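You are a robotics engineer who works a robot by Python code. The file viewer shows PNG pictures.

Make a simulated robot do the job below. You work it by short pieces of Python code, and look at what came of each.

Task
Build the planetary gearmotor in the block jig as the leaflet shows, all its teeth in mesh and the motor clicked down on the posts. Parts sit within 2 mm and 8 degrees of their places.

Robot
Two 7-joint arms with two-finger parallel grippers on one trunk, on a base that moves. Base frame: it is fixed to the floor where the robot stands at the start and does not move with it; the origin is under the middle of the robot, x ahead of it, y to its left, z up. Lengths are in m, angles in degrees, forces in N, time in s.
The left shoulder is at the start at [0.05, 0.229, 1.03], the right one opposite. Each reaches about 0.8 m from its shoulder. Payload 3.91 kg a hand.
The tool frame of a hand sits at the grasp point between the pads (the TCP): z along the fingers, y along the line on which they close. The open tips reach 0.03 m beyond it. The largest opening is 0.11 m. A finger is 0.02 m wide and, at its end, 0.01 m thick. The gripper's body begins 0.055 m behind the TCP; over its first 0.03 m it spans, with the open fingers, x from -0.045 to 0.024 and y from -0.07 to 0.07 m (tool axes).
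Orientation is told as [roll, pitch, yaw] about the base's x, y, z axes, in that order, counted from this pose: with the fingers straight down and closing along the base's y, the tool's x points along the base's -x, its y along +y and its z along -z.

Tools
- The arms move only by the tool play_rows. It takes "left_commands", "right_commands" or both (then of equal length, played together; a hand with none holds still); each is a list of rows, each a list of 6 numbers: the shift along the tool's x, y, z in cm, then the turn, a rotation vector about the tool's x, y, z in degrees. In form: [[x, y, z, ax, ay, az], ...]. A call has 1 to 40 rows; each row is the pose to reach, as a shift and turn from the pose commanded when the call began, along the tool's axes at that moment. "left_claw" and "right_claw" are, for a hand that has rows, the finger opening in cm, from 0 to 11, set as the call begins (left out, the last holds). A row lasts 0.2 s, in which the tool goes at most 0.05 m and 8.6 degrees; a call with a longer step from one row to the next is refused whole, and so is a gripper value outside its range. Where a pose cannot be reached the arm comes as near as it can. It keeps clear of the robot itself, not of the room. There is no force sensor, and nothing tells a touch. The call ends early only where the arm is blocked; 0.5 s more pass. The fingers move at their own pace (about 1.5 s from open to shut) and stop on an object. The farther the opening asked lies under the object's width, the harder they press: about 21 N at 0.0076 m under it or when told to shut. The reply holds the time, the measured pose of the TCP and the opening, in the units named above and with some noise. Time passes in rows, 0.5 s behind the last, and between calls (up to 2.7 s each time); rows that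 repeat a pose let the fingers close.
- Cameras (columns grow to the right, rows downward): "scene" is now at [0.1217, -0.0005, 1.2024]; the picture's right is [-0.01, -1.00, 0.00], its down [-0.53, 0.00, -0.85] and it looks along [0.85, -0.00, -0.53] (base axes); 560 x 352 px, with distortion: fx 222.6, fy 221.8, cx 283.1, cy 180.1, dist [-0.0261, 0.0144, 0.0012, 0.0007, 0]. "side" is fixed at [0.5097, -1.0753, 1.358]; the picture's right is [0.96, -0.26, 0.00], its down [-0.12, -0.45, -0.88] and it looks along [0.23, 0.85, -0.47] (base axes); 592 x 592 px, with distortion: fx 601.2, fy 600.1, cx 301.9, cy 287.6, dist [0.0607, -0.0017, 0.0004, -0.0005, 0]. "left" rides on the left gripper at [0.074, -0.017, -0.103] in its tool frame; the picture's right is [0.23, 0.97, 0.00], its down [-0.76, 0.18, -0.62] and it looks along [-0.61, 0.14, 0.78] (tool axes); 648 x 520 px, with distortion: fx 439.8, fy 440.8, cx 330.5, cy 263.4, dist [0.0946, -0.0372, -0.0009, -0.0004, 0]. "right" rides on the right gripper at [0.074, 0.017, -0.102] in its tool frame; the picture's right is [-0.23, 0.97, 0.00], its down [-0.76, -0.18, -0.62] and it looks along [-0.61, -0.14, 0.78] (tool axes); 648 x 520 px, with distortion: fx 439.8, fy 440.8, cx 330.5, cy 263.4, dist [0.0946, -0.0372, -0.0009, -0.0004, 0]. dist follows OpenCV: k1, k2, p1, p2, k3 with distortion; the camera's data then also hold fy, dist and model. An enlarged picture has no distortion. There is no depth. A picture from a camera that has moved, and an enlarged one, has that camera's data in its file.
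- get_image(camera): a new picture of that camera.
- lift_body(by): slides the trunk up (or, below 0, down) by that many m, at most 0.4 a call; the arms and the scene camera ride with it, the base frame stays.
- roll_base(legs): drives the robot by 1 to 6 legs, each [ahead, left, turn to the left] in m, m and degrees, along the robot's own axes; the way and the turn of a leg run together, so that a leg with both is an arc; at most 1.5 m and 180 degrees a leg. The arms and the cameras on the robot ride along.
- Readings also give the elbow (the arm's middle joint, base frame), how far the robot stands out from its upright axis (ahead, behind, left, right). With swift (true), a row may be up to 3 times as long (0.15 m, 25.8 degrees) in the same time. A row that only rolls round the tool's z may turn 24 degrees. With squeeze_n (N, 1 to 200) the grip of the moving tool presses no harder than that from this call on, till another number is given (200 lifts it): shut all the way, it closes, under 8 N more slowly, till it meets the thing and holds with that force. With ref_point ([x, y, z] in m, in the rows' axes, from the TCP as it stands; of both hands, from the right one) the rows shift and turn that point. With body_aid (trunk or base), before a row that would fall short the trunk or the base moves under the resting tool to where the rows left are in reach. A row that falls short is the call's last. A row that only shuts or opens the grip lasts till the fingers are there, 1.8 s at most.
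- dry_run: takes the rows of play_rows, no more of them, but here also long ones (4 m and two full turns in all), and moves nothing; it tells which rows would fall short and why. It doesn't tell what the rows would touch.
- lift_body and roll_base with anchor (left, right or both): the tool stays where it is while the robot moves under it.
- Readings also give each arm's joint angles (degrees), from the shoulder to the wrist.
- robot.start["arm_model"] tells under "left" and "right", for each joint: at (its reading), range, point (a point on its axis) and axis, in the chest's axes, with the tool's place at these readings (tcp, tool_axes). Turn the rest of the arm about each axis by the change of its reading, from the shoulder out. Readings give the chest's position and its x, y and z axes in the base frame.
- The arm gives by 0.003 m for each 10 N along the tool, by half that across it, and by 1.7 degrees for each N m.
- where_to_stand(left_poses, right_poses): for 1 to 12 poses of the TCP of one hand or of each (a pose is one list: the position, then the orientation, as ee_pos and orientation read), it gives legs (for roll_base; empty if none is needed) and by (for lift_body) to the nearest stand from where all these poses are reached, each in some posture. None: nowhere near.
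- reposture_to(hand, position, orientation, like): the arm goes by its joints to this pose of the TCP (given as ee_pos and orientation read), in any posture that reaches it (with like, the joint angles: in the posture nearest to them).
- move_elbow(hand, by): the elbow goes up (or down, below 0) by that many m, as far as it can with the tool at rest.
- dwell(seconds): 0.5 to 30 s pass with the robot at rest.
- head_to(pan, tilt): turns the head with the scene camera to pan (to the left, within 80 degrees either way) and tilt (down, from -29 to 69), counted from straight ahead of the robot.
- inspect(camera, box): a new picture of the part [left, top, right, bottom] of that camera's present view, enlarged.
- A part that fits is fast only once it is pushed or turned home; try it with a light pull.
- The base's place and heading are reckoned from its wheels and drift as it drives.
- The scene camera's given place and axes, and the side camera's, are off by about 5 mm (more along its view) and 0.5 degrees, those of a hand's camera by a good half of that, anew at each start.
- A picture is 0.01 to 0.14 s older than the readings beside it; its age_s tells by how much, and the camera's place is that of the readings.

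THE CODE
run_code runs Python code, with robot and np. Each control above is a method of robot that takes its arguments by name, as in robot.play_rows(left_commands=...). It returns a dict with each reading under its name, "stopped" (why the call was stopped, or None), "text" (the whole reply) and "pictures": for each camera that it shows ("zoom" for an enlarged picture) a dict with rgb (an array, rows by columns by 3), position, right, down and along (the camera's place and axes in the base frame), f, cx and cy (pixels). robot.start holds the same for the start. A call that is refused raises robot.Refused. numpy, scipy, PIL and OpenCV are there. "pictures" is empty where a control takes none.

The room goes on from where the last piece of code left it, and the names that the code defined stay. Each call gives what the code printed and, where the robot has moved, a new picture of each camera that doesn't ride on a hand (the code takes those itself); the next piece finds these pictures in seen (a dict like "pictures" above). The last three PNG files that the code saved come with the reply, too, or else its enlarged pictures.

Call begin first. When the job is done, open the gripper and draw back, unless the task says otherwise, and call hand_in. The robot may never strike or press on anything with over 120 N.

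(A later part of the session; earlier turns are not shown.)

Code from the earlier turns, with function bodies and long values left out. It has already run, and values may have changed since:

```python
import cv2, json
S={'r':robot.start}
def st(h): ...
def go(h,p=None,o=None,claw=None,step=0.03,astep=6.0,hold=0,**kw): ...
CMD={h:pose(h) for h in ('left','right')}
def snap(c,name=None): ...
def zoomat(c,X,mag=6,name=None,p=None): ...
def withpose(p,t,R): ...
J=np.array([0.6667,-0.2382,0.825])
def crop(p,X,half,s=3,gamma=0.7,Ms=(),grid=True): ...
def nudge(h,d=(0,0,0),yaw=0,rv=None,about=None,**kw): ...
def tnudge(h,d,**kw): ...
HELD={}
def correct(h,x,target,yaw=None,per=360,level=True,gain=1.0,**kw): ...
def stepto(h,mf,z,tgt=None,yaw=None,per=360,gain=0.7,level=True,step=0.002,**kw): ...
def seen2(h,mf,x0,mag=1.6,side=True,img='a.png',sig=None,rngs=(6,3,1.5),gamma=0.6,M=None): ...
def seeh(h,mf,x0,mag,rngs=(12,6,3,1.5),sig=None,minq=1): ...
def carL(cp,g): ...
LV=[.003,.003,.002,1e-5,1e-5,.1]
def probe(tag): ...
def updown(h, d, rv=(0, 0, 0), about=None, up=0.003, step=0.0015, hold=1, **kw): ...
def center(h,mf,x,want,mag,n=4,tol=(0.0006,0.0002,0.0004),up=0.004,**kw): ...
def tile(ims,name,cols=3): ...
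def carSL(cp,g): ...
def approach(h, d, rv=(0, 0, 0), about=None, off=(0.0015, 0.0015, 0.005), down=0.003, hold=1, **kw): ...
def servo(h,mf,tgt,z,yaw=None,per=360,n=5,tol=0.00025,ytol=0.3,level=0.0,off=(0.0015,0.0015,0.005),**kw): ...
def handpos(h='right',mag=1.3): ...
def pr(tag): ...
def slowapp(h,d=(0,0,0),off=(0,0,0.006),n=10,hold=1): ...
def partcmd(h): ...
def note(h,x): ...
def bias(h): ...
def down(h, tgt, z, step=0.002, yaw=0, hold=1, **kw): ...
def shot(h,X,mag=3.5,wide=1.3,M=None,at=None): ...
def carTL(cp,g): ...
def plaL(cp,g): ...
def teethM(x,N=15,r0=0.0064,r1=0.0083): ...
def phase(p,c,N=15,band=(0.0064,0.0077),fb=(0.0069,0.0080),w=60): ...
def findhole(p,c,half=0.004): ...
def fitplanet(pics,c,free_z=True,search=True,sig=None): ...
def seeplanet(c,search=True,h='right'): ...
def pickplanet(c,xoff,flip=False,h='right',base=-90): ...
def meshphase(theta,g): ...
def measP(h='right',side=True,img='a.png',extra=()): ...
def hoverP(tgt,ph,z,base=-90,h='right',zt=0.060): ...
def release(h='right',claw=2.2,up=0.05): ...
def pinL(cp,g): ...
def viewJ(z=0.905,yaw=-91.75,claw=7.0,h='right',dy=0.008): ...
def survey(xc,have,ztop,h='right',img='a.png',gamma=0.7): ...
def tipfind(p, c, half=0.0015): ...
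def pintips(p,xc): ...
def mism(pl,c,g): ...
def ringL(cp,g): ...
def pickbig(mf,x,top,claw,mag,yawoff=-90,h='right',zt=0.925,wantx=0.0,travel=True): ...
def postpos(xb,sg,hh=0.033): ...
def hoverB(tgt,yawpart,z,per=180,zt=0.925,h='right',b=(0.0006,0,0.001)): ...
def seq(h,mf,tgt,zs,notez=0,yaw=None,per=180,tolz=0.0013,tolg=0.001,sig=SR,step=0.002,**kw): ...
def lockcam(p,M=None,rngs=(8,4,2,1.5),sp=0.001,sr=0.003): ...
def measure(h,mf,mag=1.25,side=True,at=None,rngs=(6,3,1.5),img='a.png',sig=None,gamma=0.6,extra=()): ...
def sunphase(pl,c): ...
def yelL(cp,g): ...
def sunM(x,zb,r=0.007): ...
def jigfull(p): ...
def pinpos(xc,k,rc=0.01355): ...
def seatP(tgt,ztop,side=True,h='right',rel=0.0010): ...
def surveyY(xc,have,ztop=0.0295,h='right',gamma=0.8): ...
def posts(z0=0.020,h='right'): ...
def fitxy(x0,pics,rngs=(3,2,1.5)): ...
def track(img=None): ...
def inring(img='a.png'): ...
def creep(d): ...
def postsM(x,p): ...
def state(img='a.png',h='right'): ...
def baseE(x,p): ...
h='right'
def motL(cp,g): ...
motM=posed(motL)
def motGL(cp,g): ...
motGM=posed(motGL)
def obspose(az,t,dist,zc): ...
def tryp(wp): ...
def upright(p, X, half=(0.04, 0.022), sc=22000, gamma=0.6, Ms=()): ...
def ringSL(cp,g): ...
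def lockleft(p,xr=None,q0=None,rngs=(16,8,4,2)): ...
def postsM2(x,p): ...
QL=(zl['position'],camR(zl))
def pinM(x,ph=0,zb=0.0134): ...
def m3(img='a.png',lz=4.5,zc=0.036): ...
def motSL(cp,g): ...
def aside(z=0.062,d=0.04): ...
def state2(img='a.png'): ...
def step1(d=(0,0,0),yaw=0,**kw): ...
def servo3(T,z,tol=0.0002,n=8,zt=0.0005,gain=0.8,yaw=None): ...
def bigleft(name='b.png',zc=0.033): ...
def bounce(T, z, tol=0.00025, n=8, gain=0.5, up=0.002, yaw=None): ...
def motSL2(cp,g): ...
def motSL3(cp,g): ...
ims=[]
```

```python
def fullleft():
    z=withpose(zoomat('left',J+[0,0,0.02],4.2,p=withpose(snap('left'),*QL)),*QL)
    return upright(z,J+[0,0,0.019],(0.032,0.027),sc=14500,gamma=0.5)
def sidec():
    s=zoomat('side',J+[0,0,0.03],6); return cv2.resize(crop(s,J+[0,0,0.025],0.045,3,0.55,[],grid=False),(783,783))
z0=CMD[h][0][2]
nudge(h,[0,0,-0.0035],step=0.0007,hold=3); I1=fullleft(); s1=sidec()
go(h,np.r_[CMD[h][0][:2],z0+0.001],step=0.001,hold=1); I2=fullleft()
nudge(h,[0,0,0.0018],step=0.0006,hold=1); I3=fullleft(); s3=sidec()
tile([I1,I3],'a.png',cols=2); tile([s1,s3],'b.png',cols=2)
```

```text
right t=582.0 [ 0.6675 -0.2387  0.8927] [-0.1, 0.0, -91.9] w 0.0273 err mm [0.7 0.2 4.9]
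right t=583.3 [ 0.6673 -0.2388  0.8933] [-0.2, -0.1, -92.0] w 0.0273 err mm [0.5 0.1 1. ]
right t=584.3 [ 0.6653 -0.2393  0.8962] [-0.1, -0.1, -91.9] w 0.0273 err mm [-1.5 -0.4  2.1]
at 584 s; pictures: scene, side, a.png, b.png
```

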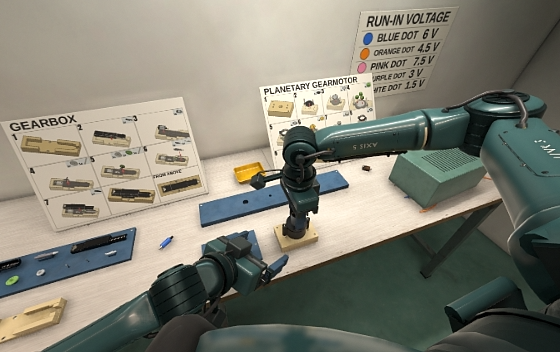

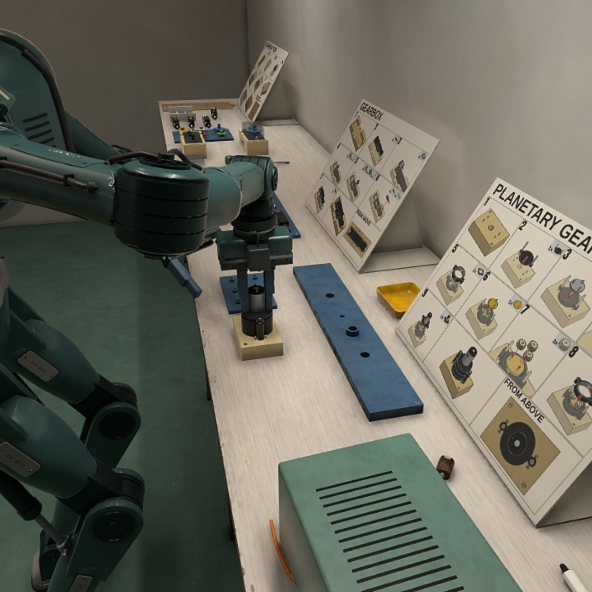

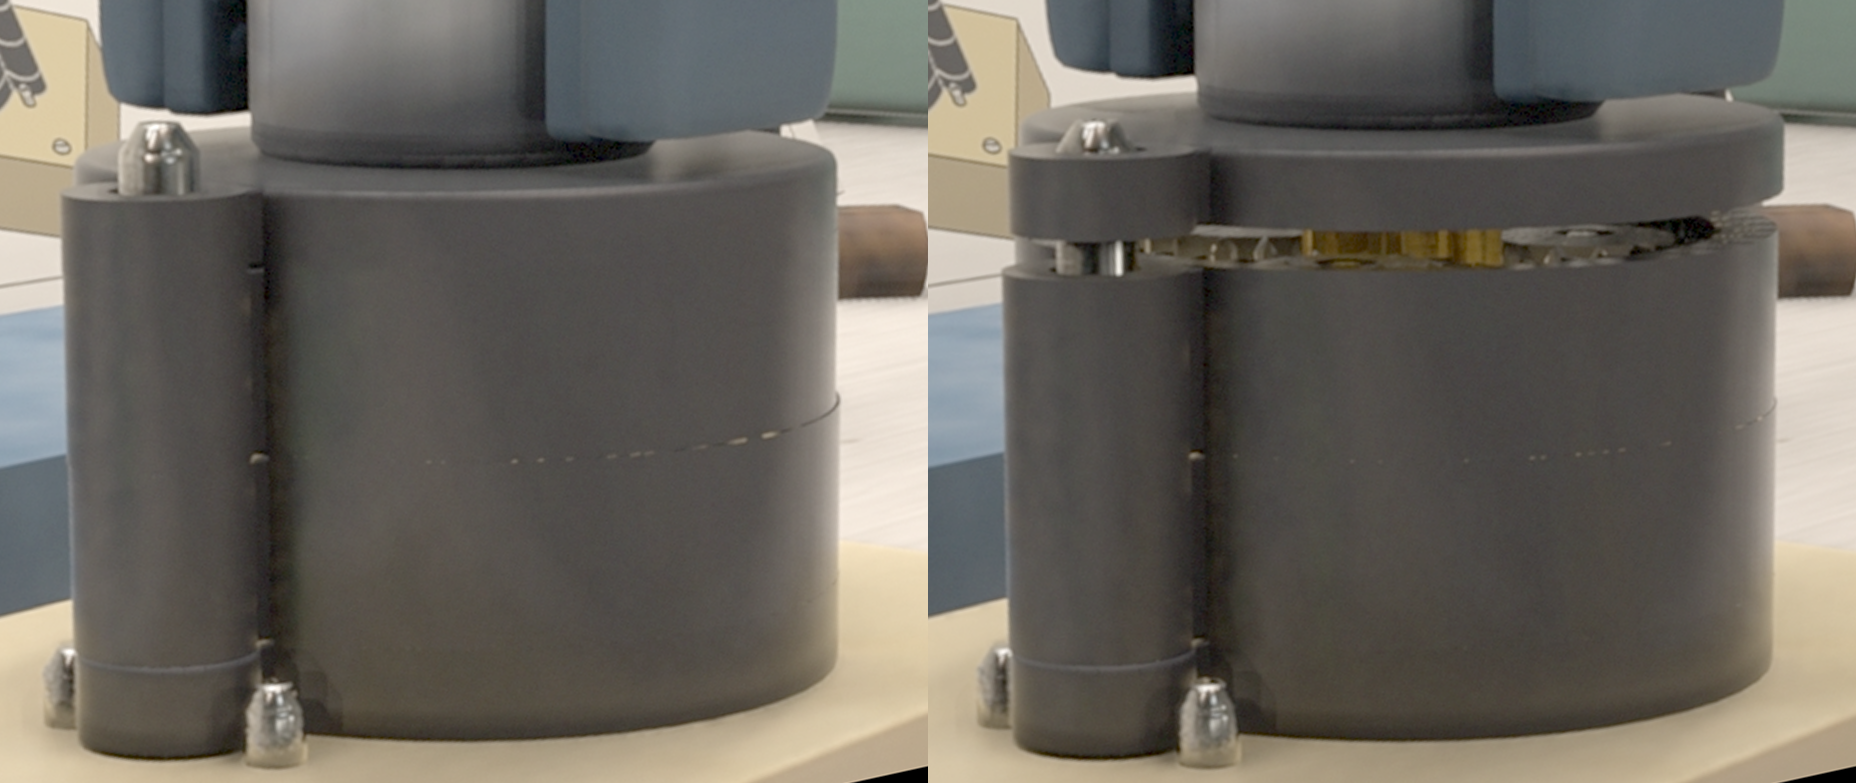

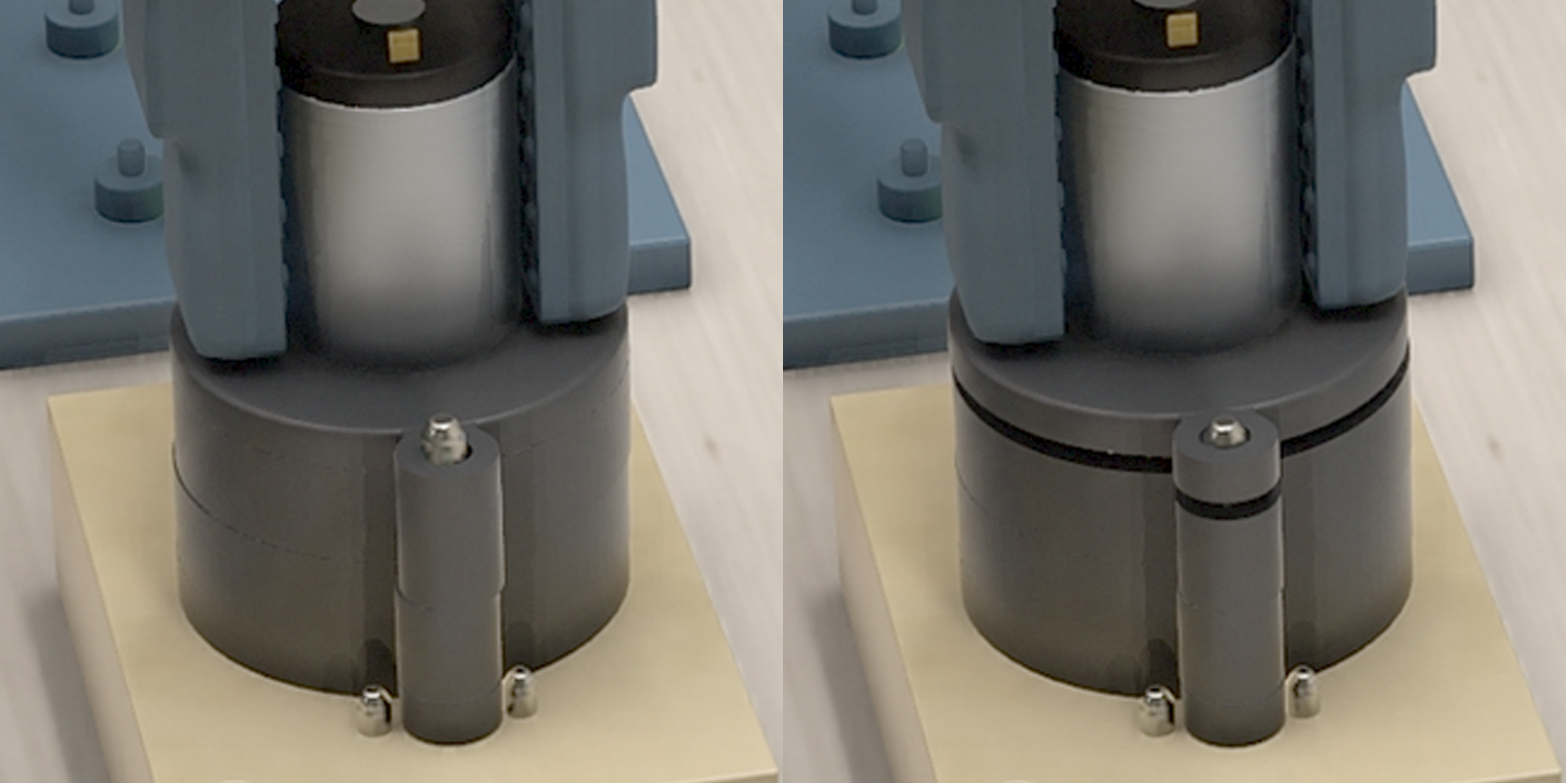

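```python
x=m3(img=None,zc=0.036)
x=step1([0.0005,0.0001,-0.0003],zc=0.036); st(h)
I1=fullleft()
go(h,claw=3.3,hold=4); I2=fullleft(); s2=sidec()
x=m3(img=None,zc=0.036)
tile([I1,I2],'a.png',cols=2); tile([bigleft(None,0.035),s2],'b.png',cols=1)
```

```text
rel xyz [ 0.06 -0.9  37.85] tilt/yaw [-0.17  0.69 -1.38] | pinion end [-0.09 -0.93 24.85] | in hand [ 0.2  -0.27 32.5 ] rot [-0.56 -0.12 90.48] | cmd z 36.58 lock [0.03 0.01 0.1 ]
  rel xyz [ 0.21 -0.84 38.15] tilt/yaw [-0.2   0.71 -1.37] | pinion end [ 0.05 -0.88 25.15] | in hand [ 0.24 -0.29 32.61] rot [-0.52 -0.12 90.52] | cmd z 36.28 lock [0.04 0.01 0.1 ]
right t=584.6 [ 0.6654 -0.2393  0.8965] [-0.2, -0.1, -92.0] w 0.0273 err mm [-1.9 -0.5  2.7]
right t=586.0 [ 0.6676 -0.2386  0.8955] [-0.1, -0.1, -92.0] w 0.0338 err mm [0.3 0.2 1.7]
  rel xyz [ 0.58 -0.85 35.  ] tilt/yaw [-1.2   0.14 -1.76] | pinion end [ 0.55 -1.12 22.  ] | in hand [-0.25 -0.35 34.38] rot [ 0.05 -1.07 90.15] | cmd z 36.28 lock [0.02 0.03 0.14]
at 586 s; pictures: scene, side, a.png, b.png
```

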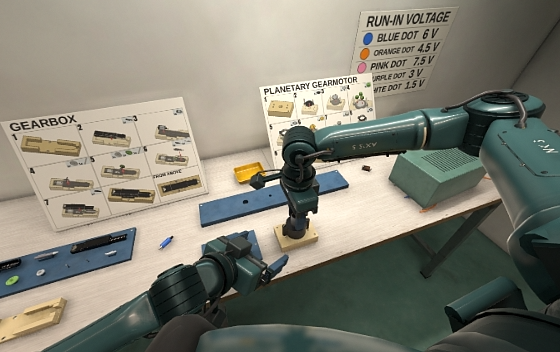

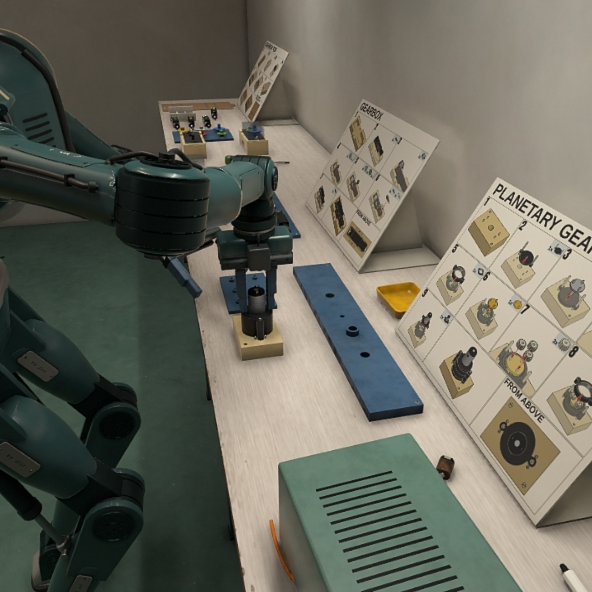

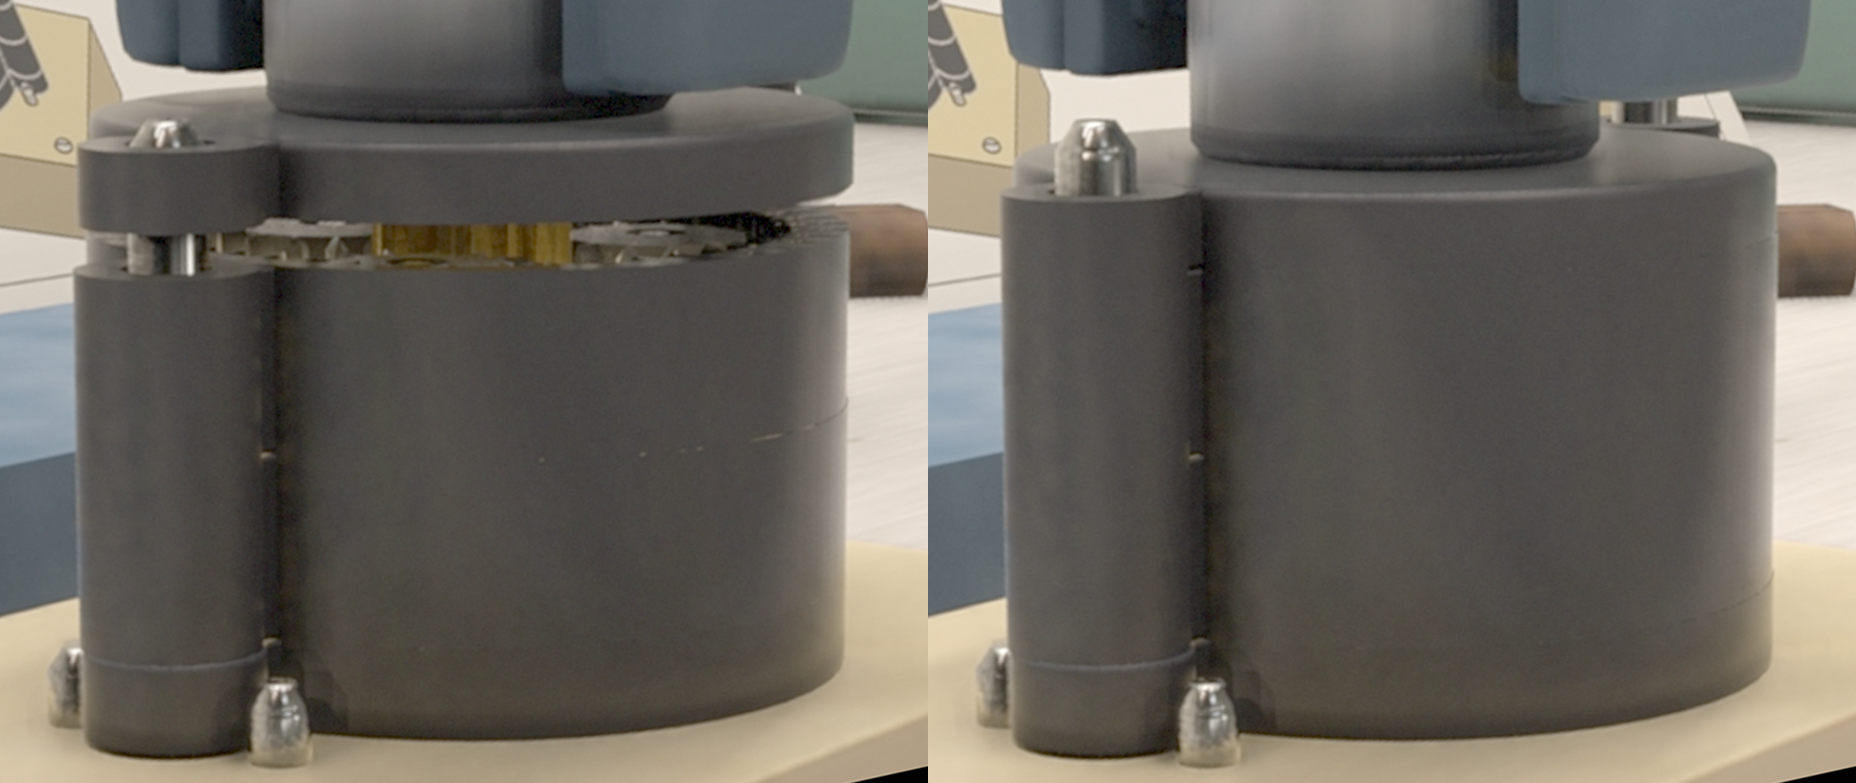

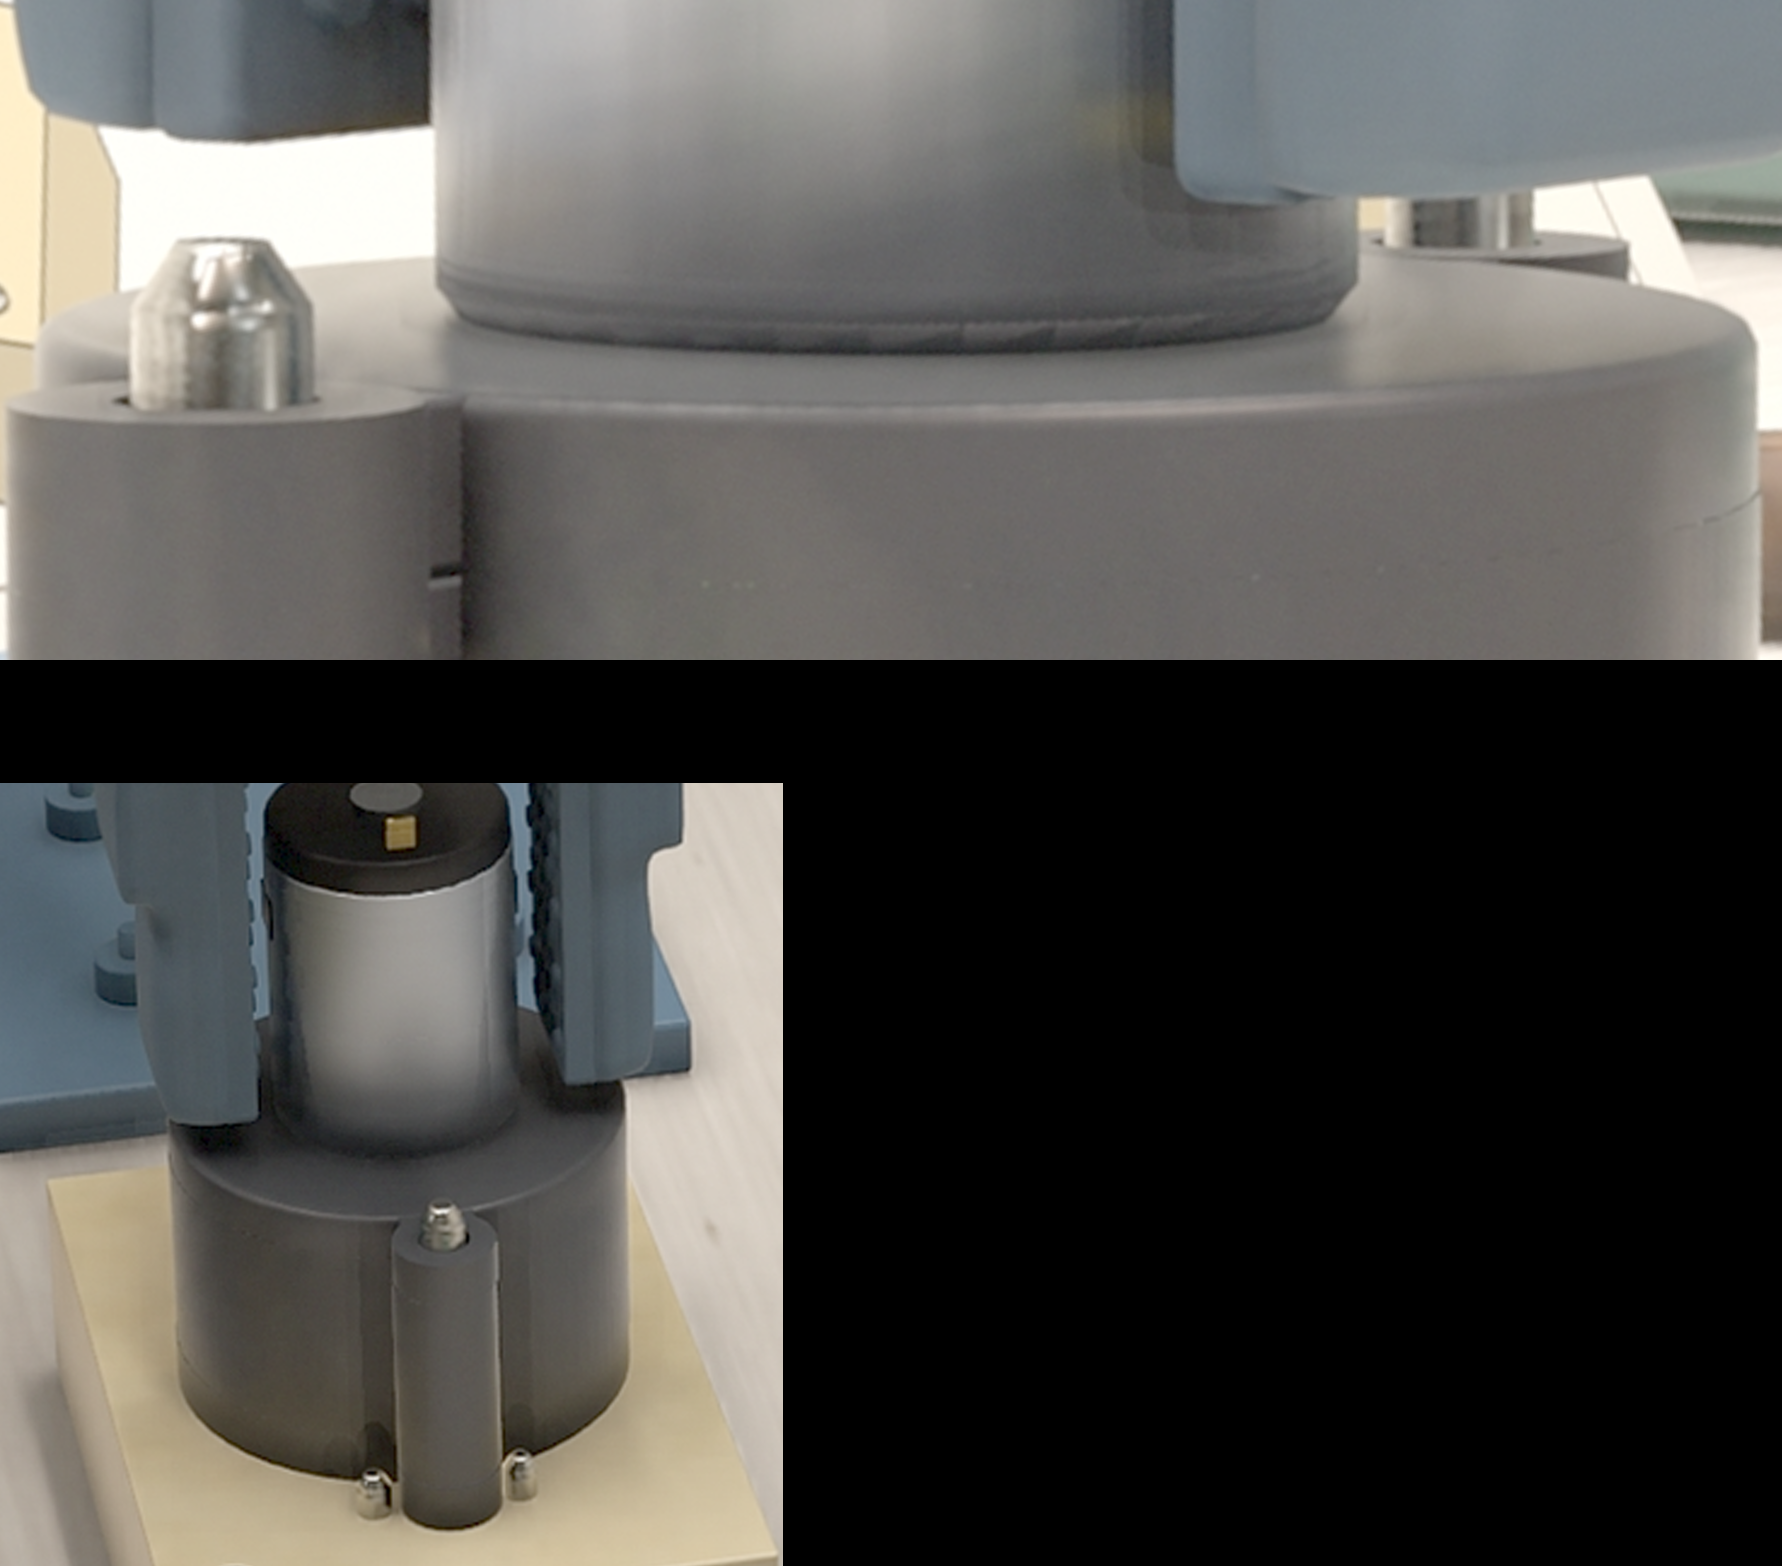

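```python
x=seeh(h,motM,np.r_[J[:2]+[0.0003,-0.0009],J[2]+0.0353,0,0,np.radians(-1.7)],1.7,sig=LV,rngs=(5,3,1.5))
e=S['G'][0]-[0,0,0.0315]; tnudge(h,e*[0.6,0.6,1],step=0.003,quiet=True)
x=seeh(h,motM,x,1.7,sig=LV,rngs=(5,3,1.5))
go(h,claw=0,hold=5,squeeze_n=8)
x=seeh(h,motGM,x,1.7,sig=LV,rngs=(5,3,1.5)); HELD[h]=(S['G'][0],HELD[h][1])
ims=[fullleft()]
for i in range(2):
    nudge(h,[0,0,0.0008],step=0.0004); ims.append(fullleft())
tile(ims,'a.png',cols=2)
```

```text
xyz [ 666.52 -240.61  856.9 ] tilt/yaw [ 0.    0.   -1.58] in hand [-2.23 -0.84 37.85] rot [ 0.15  0.12 90.35]
   xyz [ 666.29 -241.13  857.58] tilt/yaw [ 0.    0.   -1.48] in hand [-1.65 -0.91 33.04] rot [ 0.11  0.11 90.4 ]
right t=588.9 [ 0.6667 -0.2389  0.8915] [-0.1, 0.0, -91.9] w 0.0277 err mm [-0.1  1.2  4.1]
   xyz [ 666.18 -240.15  857.56] tilt/yaw [ 0.    0.   -1.56] in hand [-1.83 -0.53 33.  ] rot [-0.   -0.06 90.25]
right t=589.4 [ 0.6667 -0.239   0.8915] [0.1, 0.1, -91.9] w 0.0277 err mm [-0.1  1.1  3.3]
right t=589.9 [ 0.6668 -0.239   0.8915] [0.0, 0.0, -91.9] w 0.0277 err mm [0.  1.1 2.5]
at 590 s; pictures: scene, side, a.png
```

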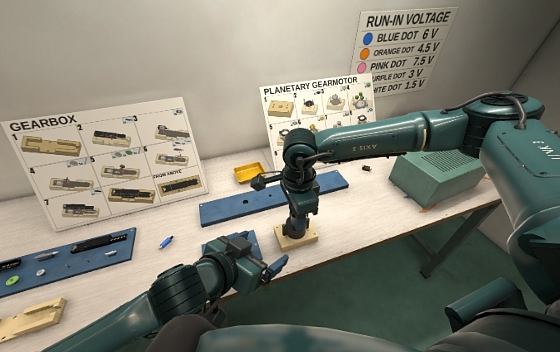

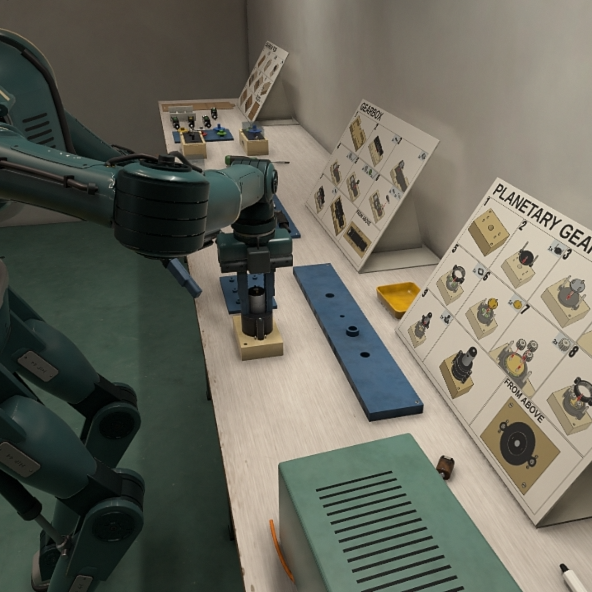

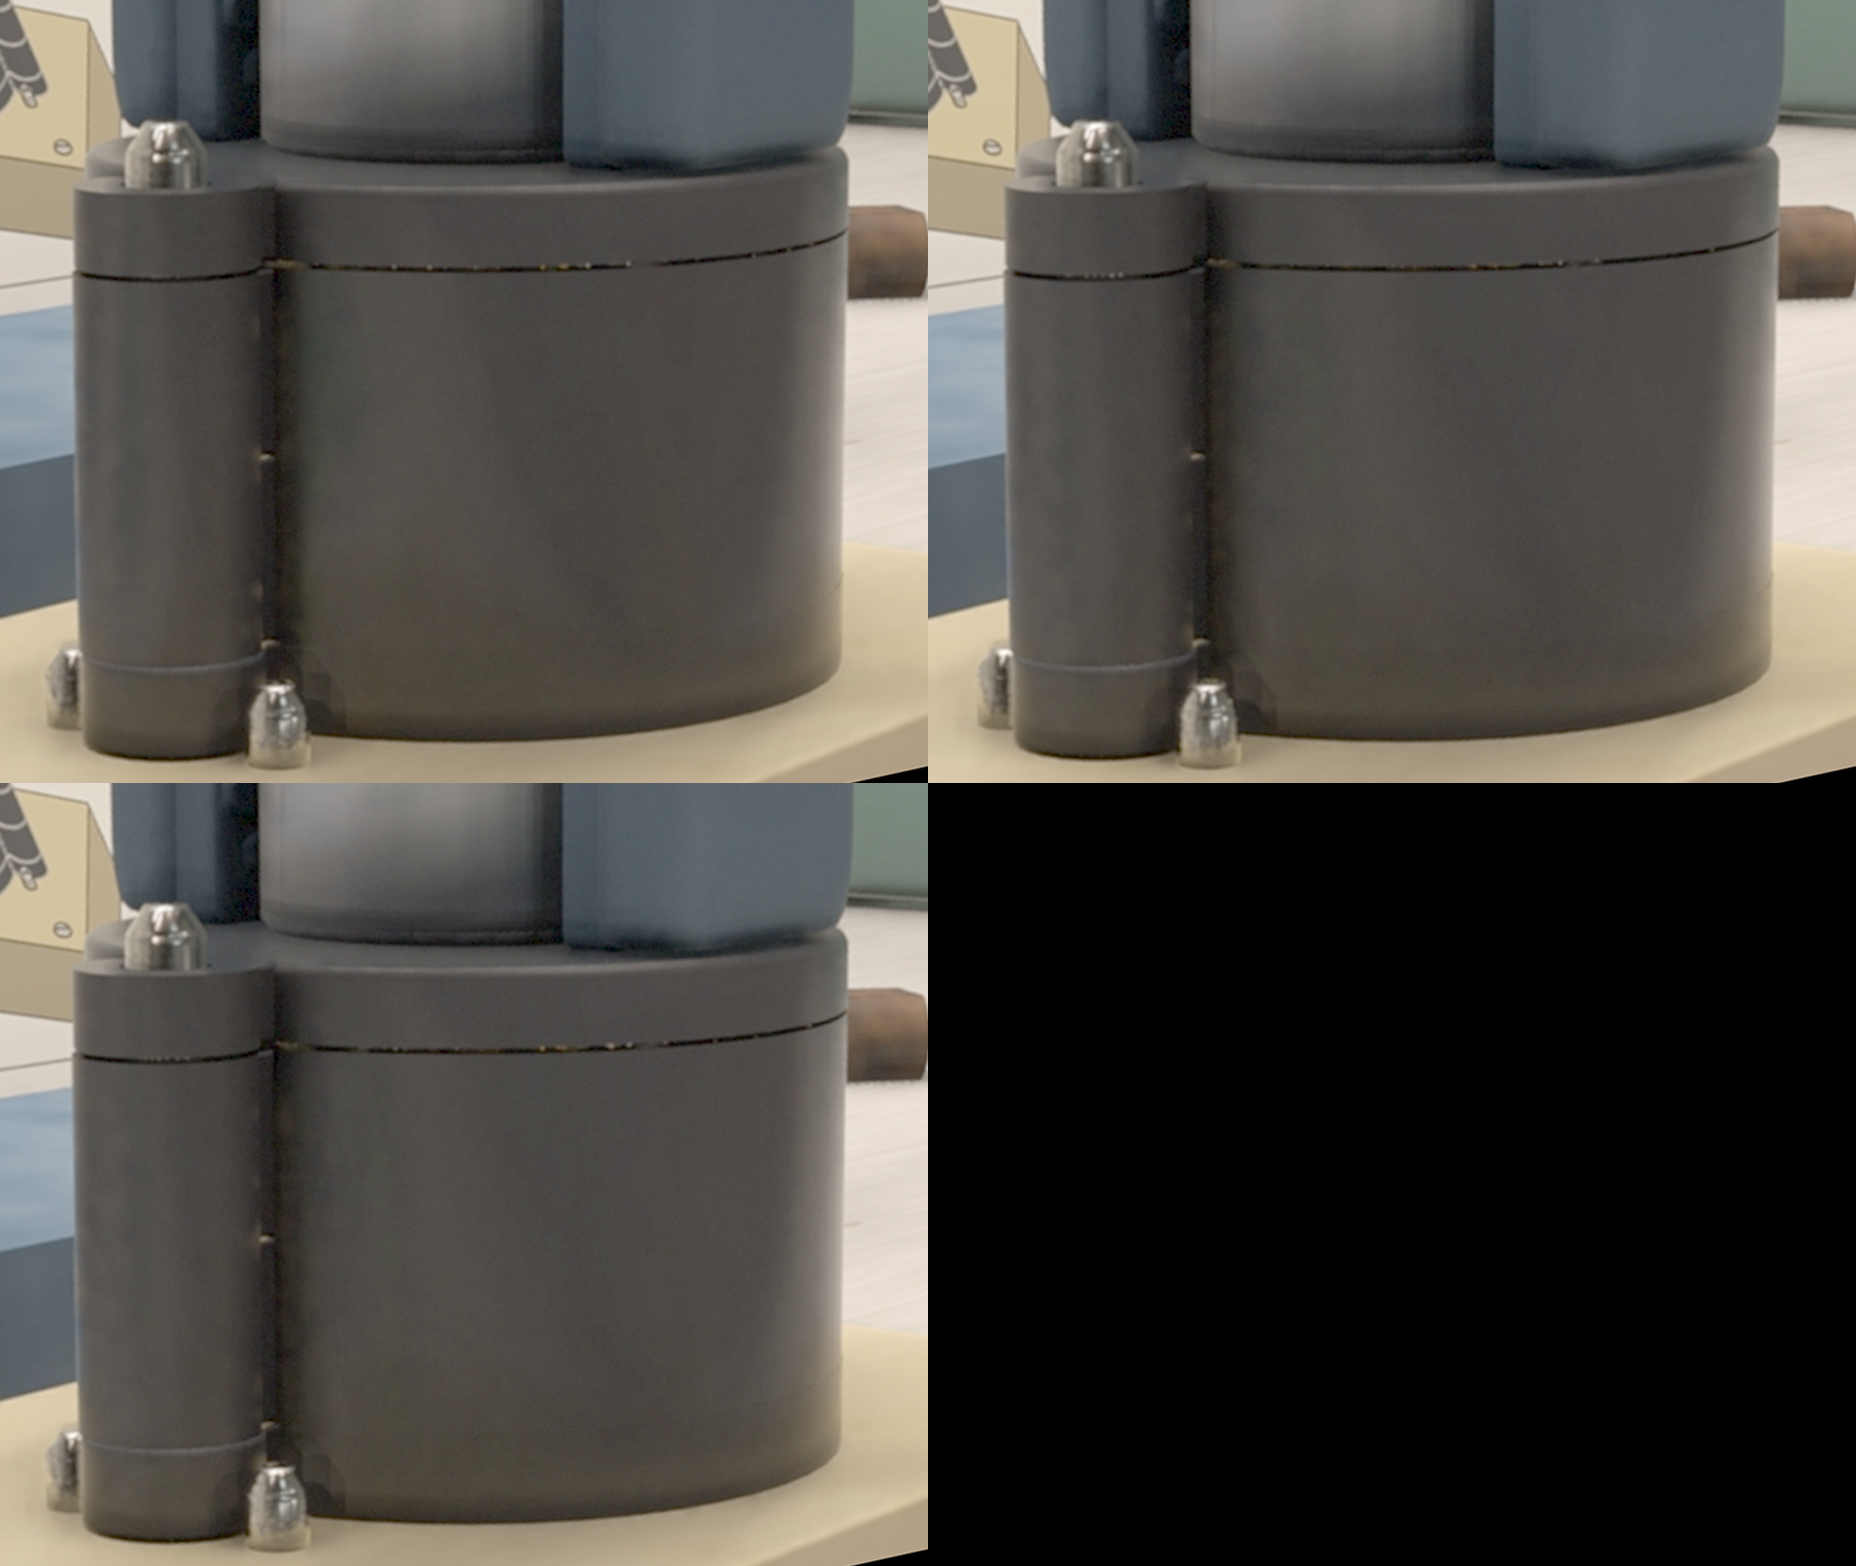

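```python
ims=[]
for i in range(4):
    nudge(h,[0,0,0.0008],step=0.0004); ims.append(fullleft())
tile(ims,'a.png',cols=2); tile([sidec()],'b.png')
```

```text
right t=590.5 [ 0.6668 -0.239   0.8915] [0.0, 0.0, -91.9] w 0.0277 err mm [0.  1.1 1.7]
right t=591.0 [ 0.6669 -0.239   0.8916] [-0.2, 0.1, -92.0] w 0.0277 err mm [0.1 1.1 1. ]
right t=591.5 [ 0.6669 -0.2395  0.8918] [-0.3, 0.3, -92.0] w 0.0277 err mm [0.1 0.6 0.4]
right t=592.2 [ 0.668  -0.2397  0.8923] [-0.3, 0.2, -92.0] w 0.0277 err mm [1.2 0.4 0.1]
at 592 s; pictures: scene, side, a.png, b.png
```

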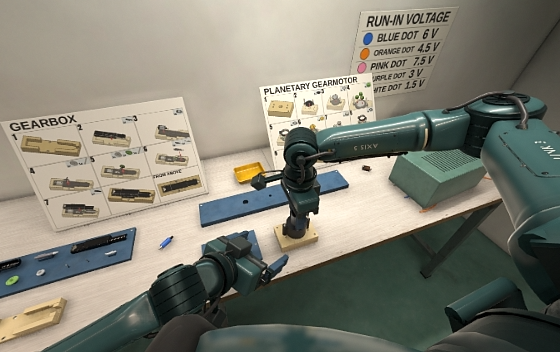

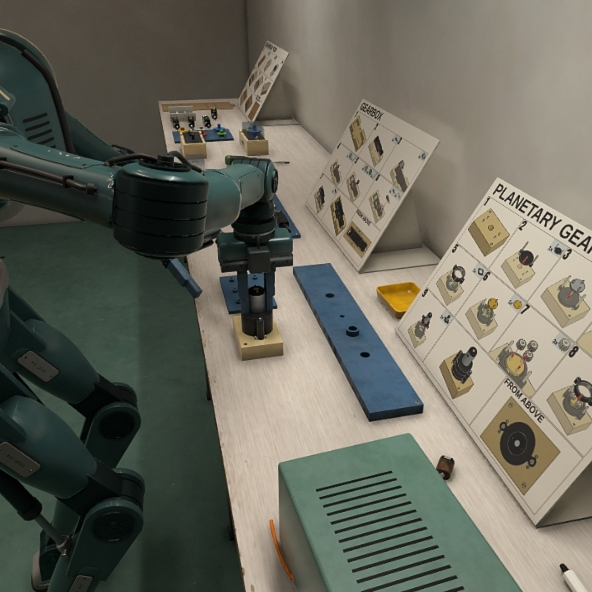

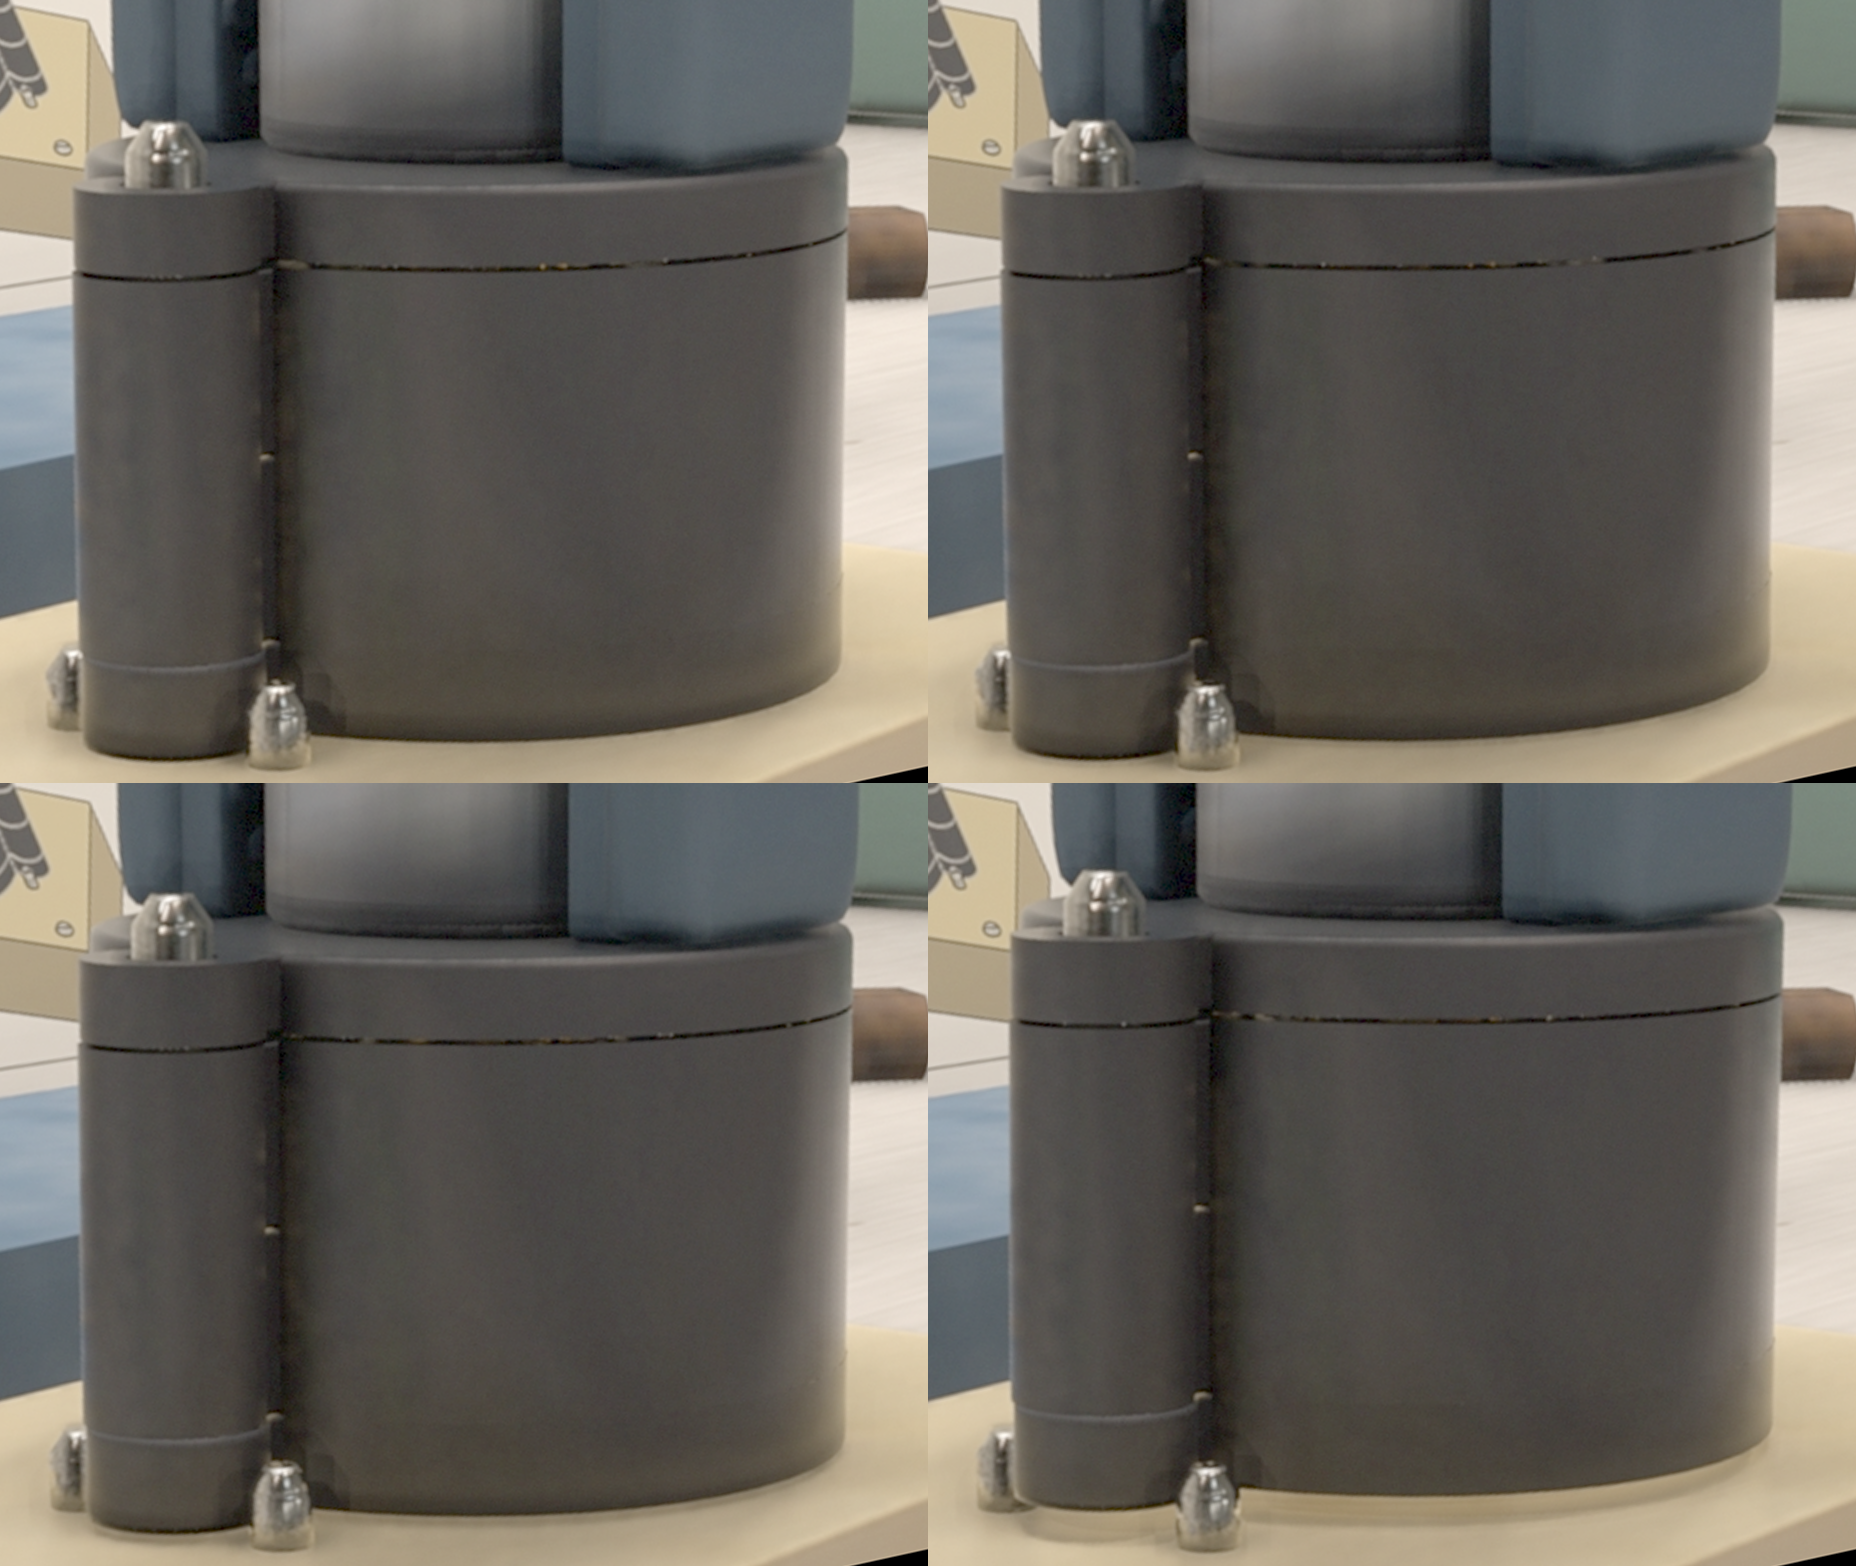

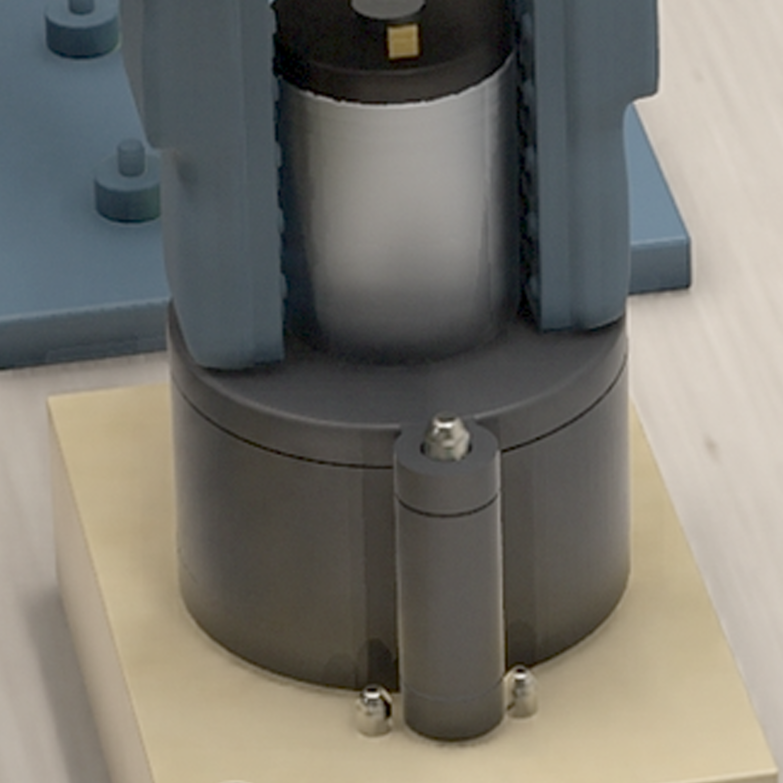

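```python
nudge(h,[0,0,-0.0021],step=0.0004,hold=1); I1=fullleft()
go(h,claw=4.0,hold=5); I2=fullleft()
nudge(h,[0,0,0.004],step=0.001,hold=1); I3=fullleft()
tile([I1,I2,I3,sidec()],'a.png',cols=2)
```

```text
right t=593.6 [ 0.6674 -0.2399  0.8928] [-0.1, 0.0, -91.9] w 0.0277 err mm [0.6 0.2 2.7]
right t=595.2 [ 0.6675 -0.2401  0.8924] [-0.1, 0.0, -91.9] w 0.0401 err mm [ 0.7 -0.   2.3]
right t=596.3 [ 0.6674 -0.2405  0.8957] [-0.1, 0.0, -91.9] w 0.0401 err mm [ 0.6 -0.4  1.6]
at 596 s; pictures: scene, side, a.png
```

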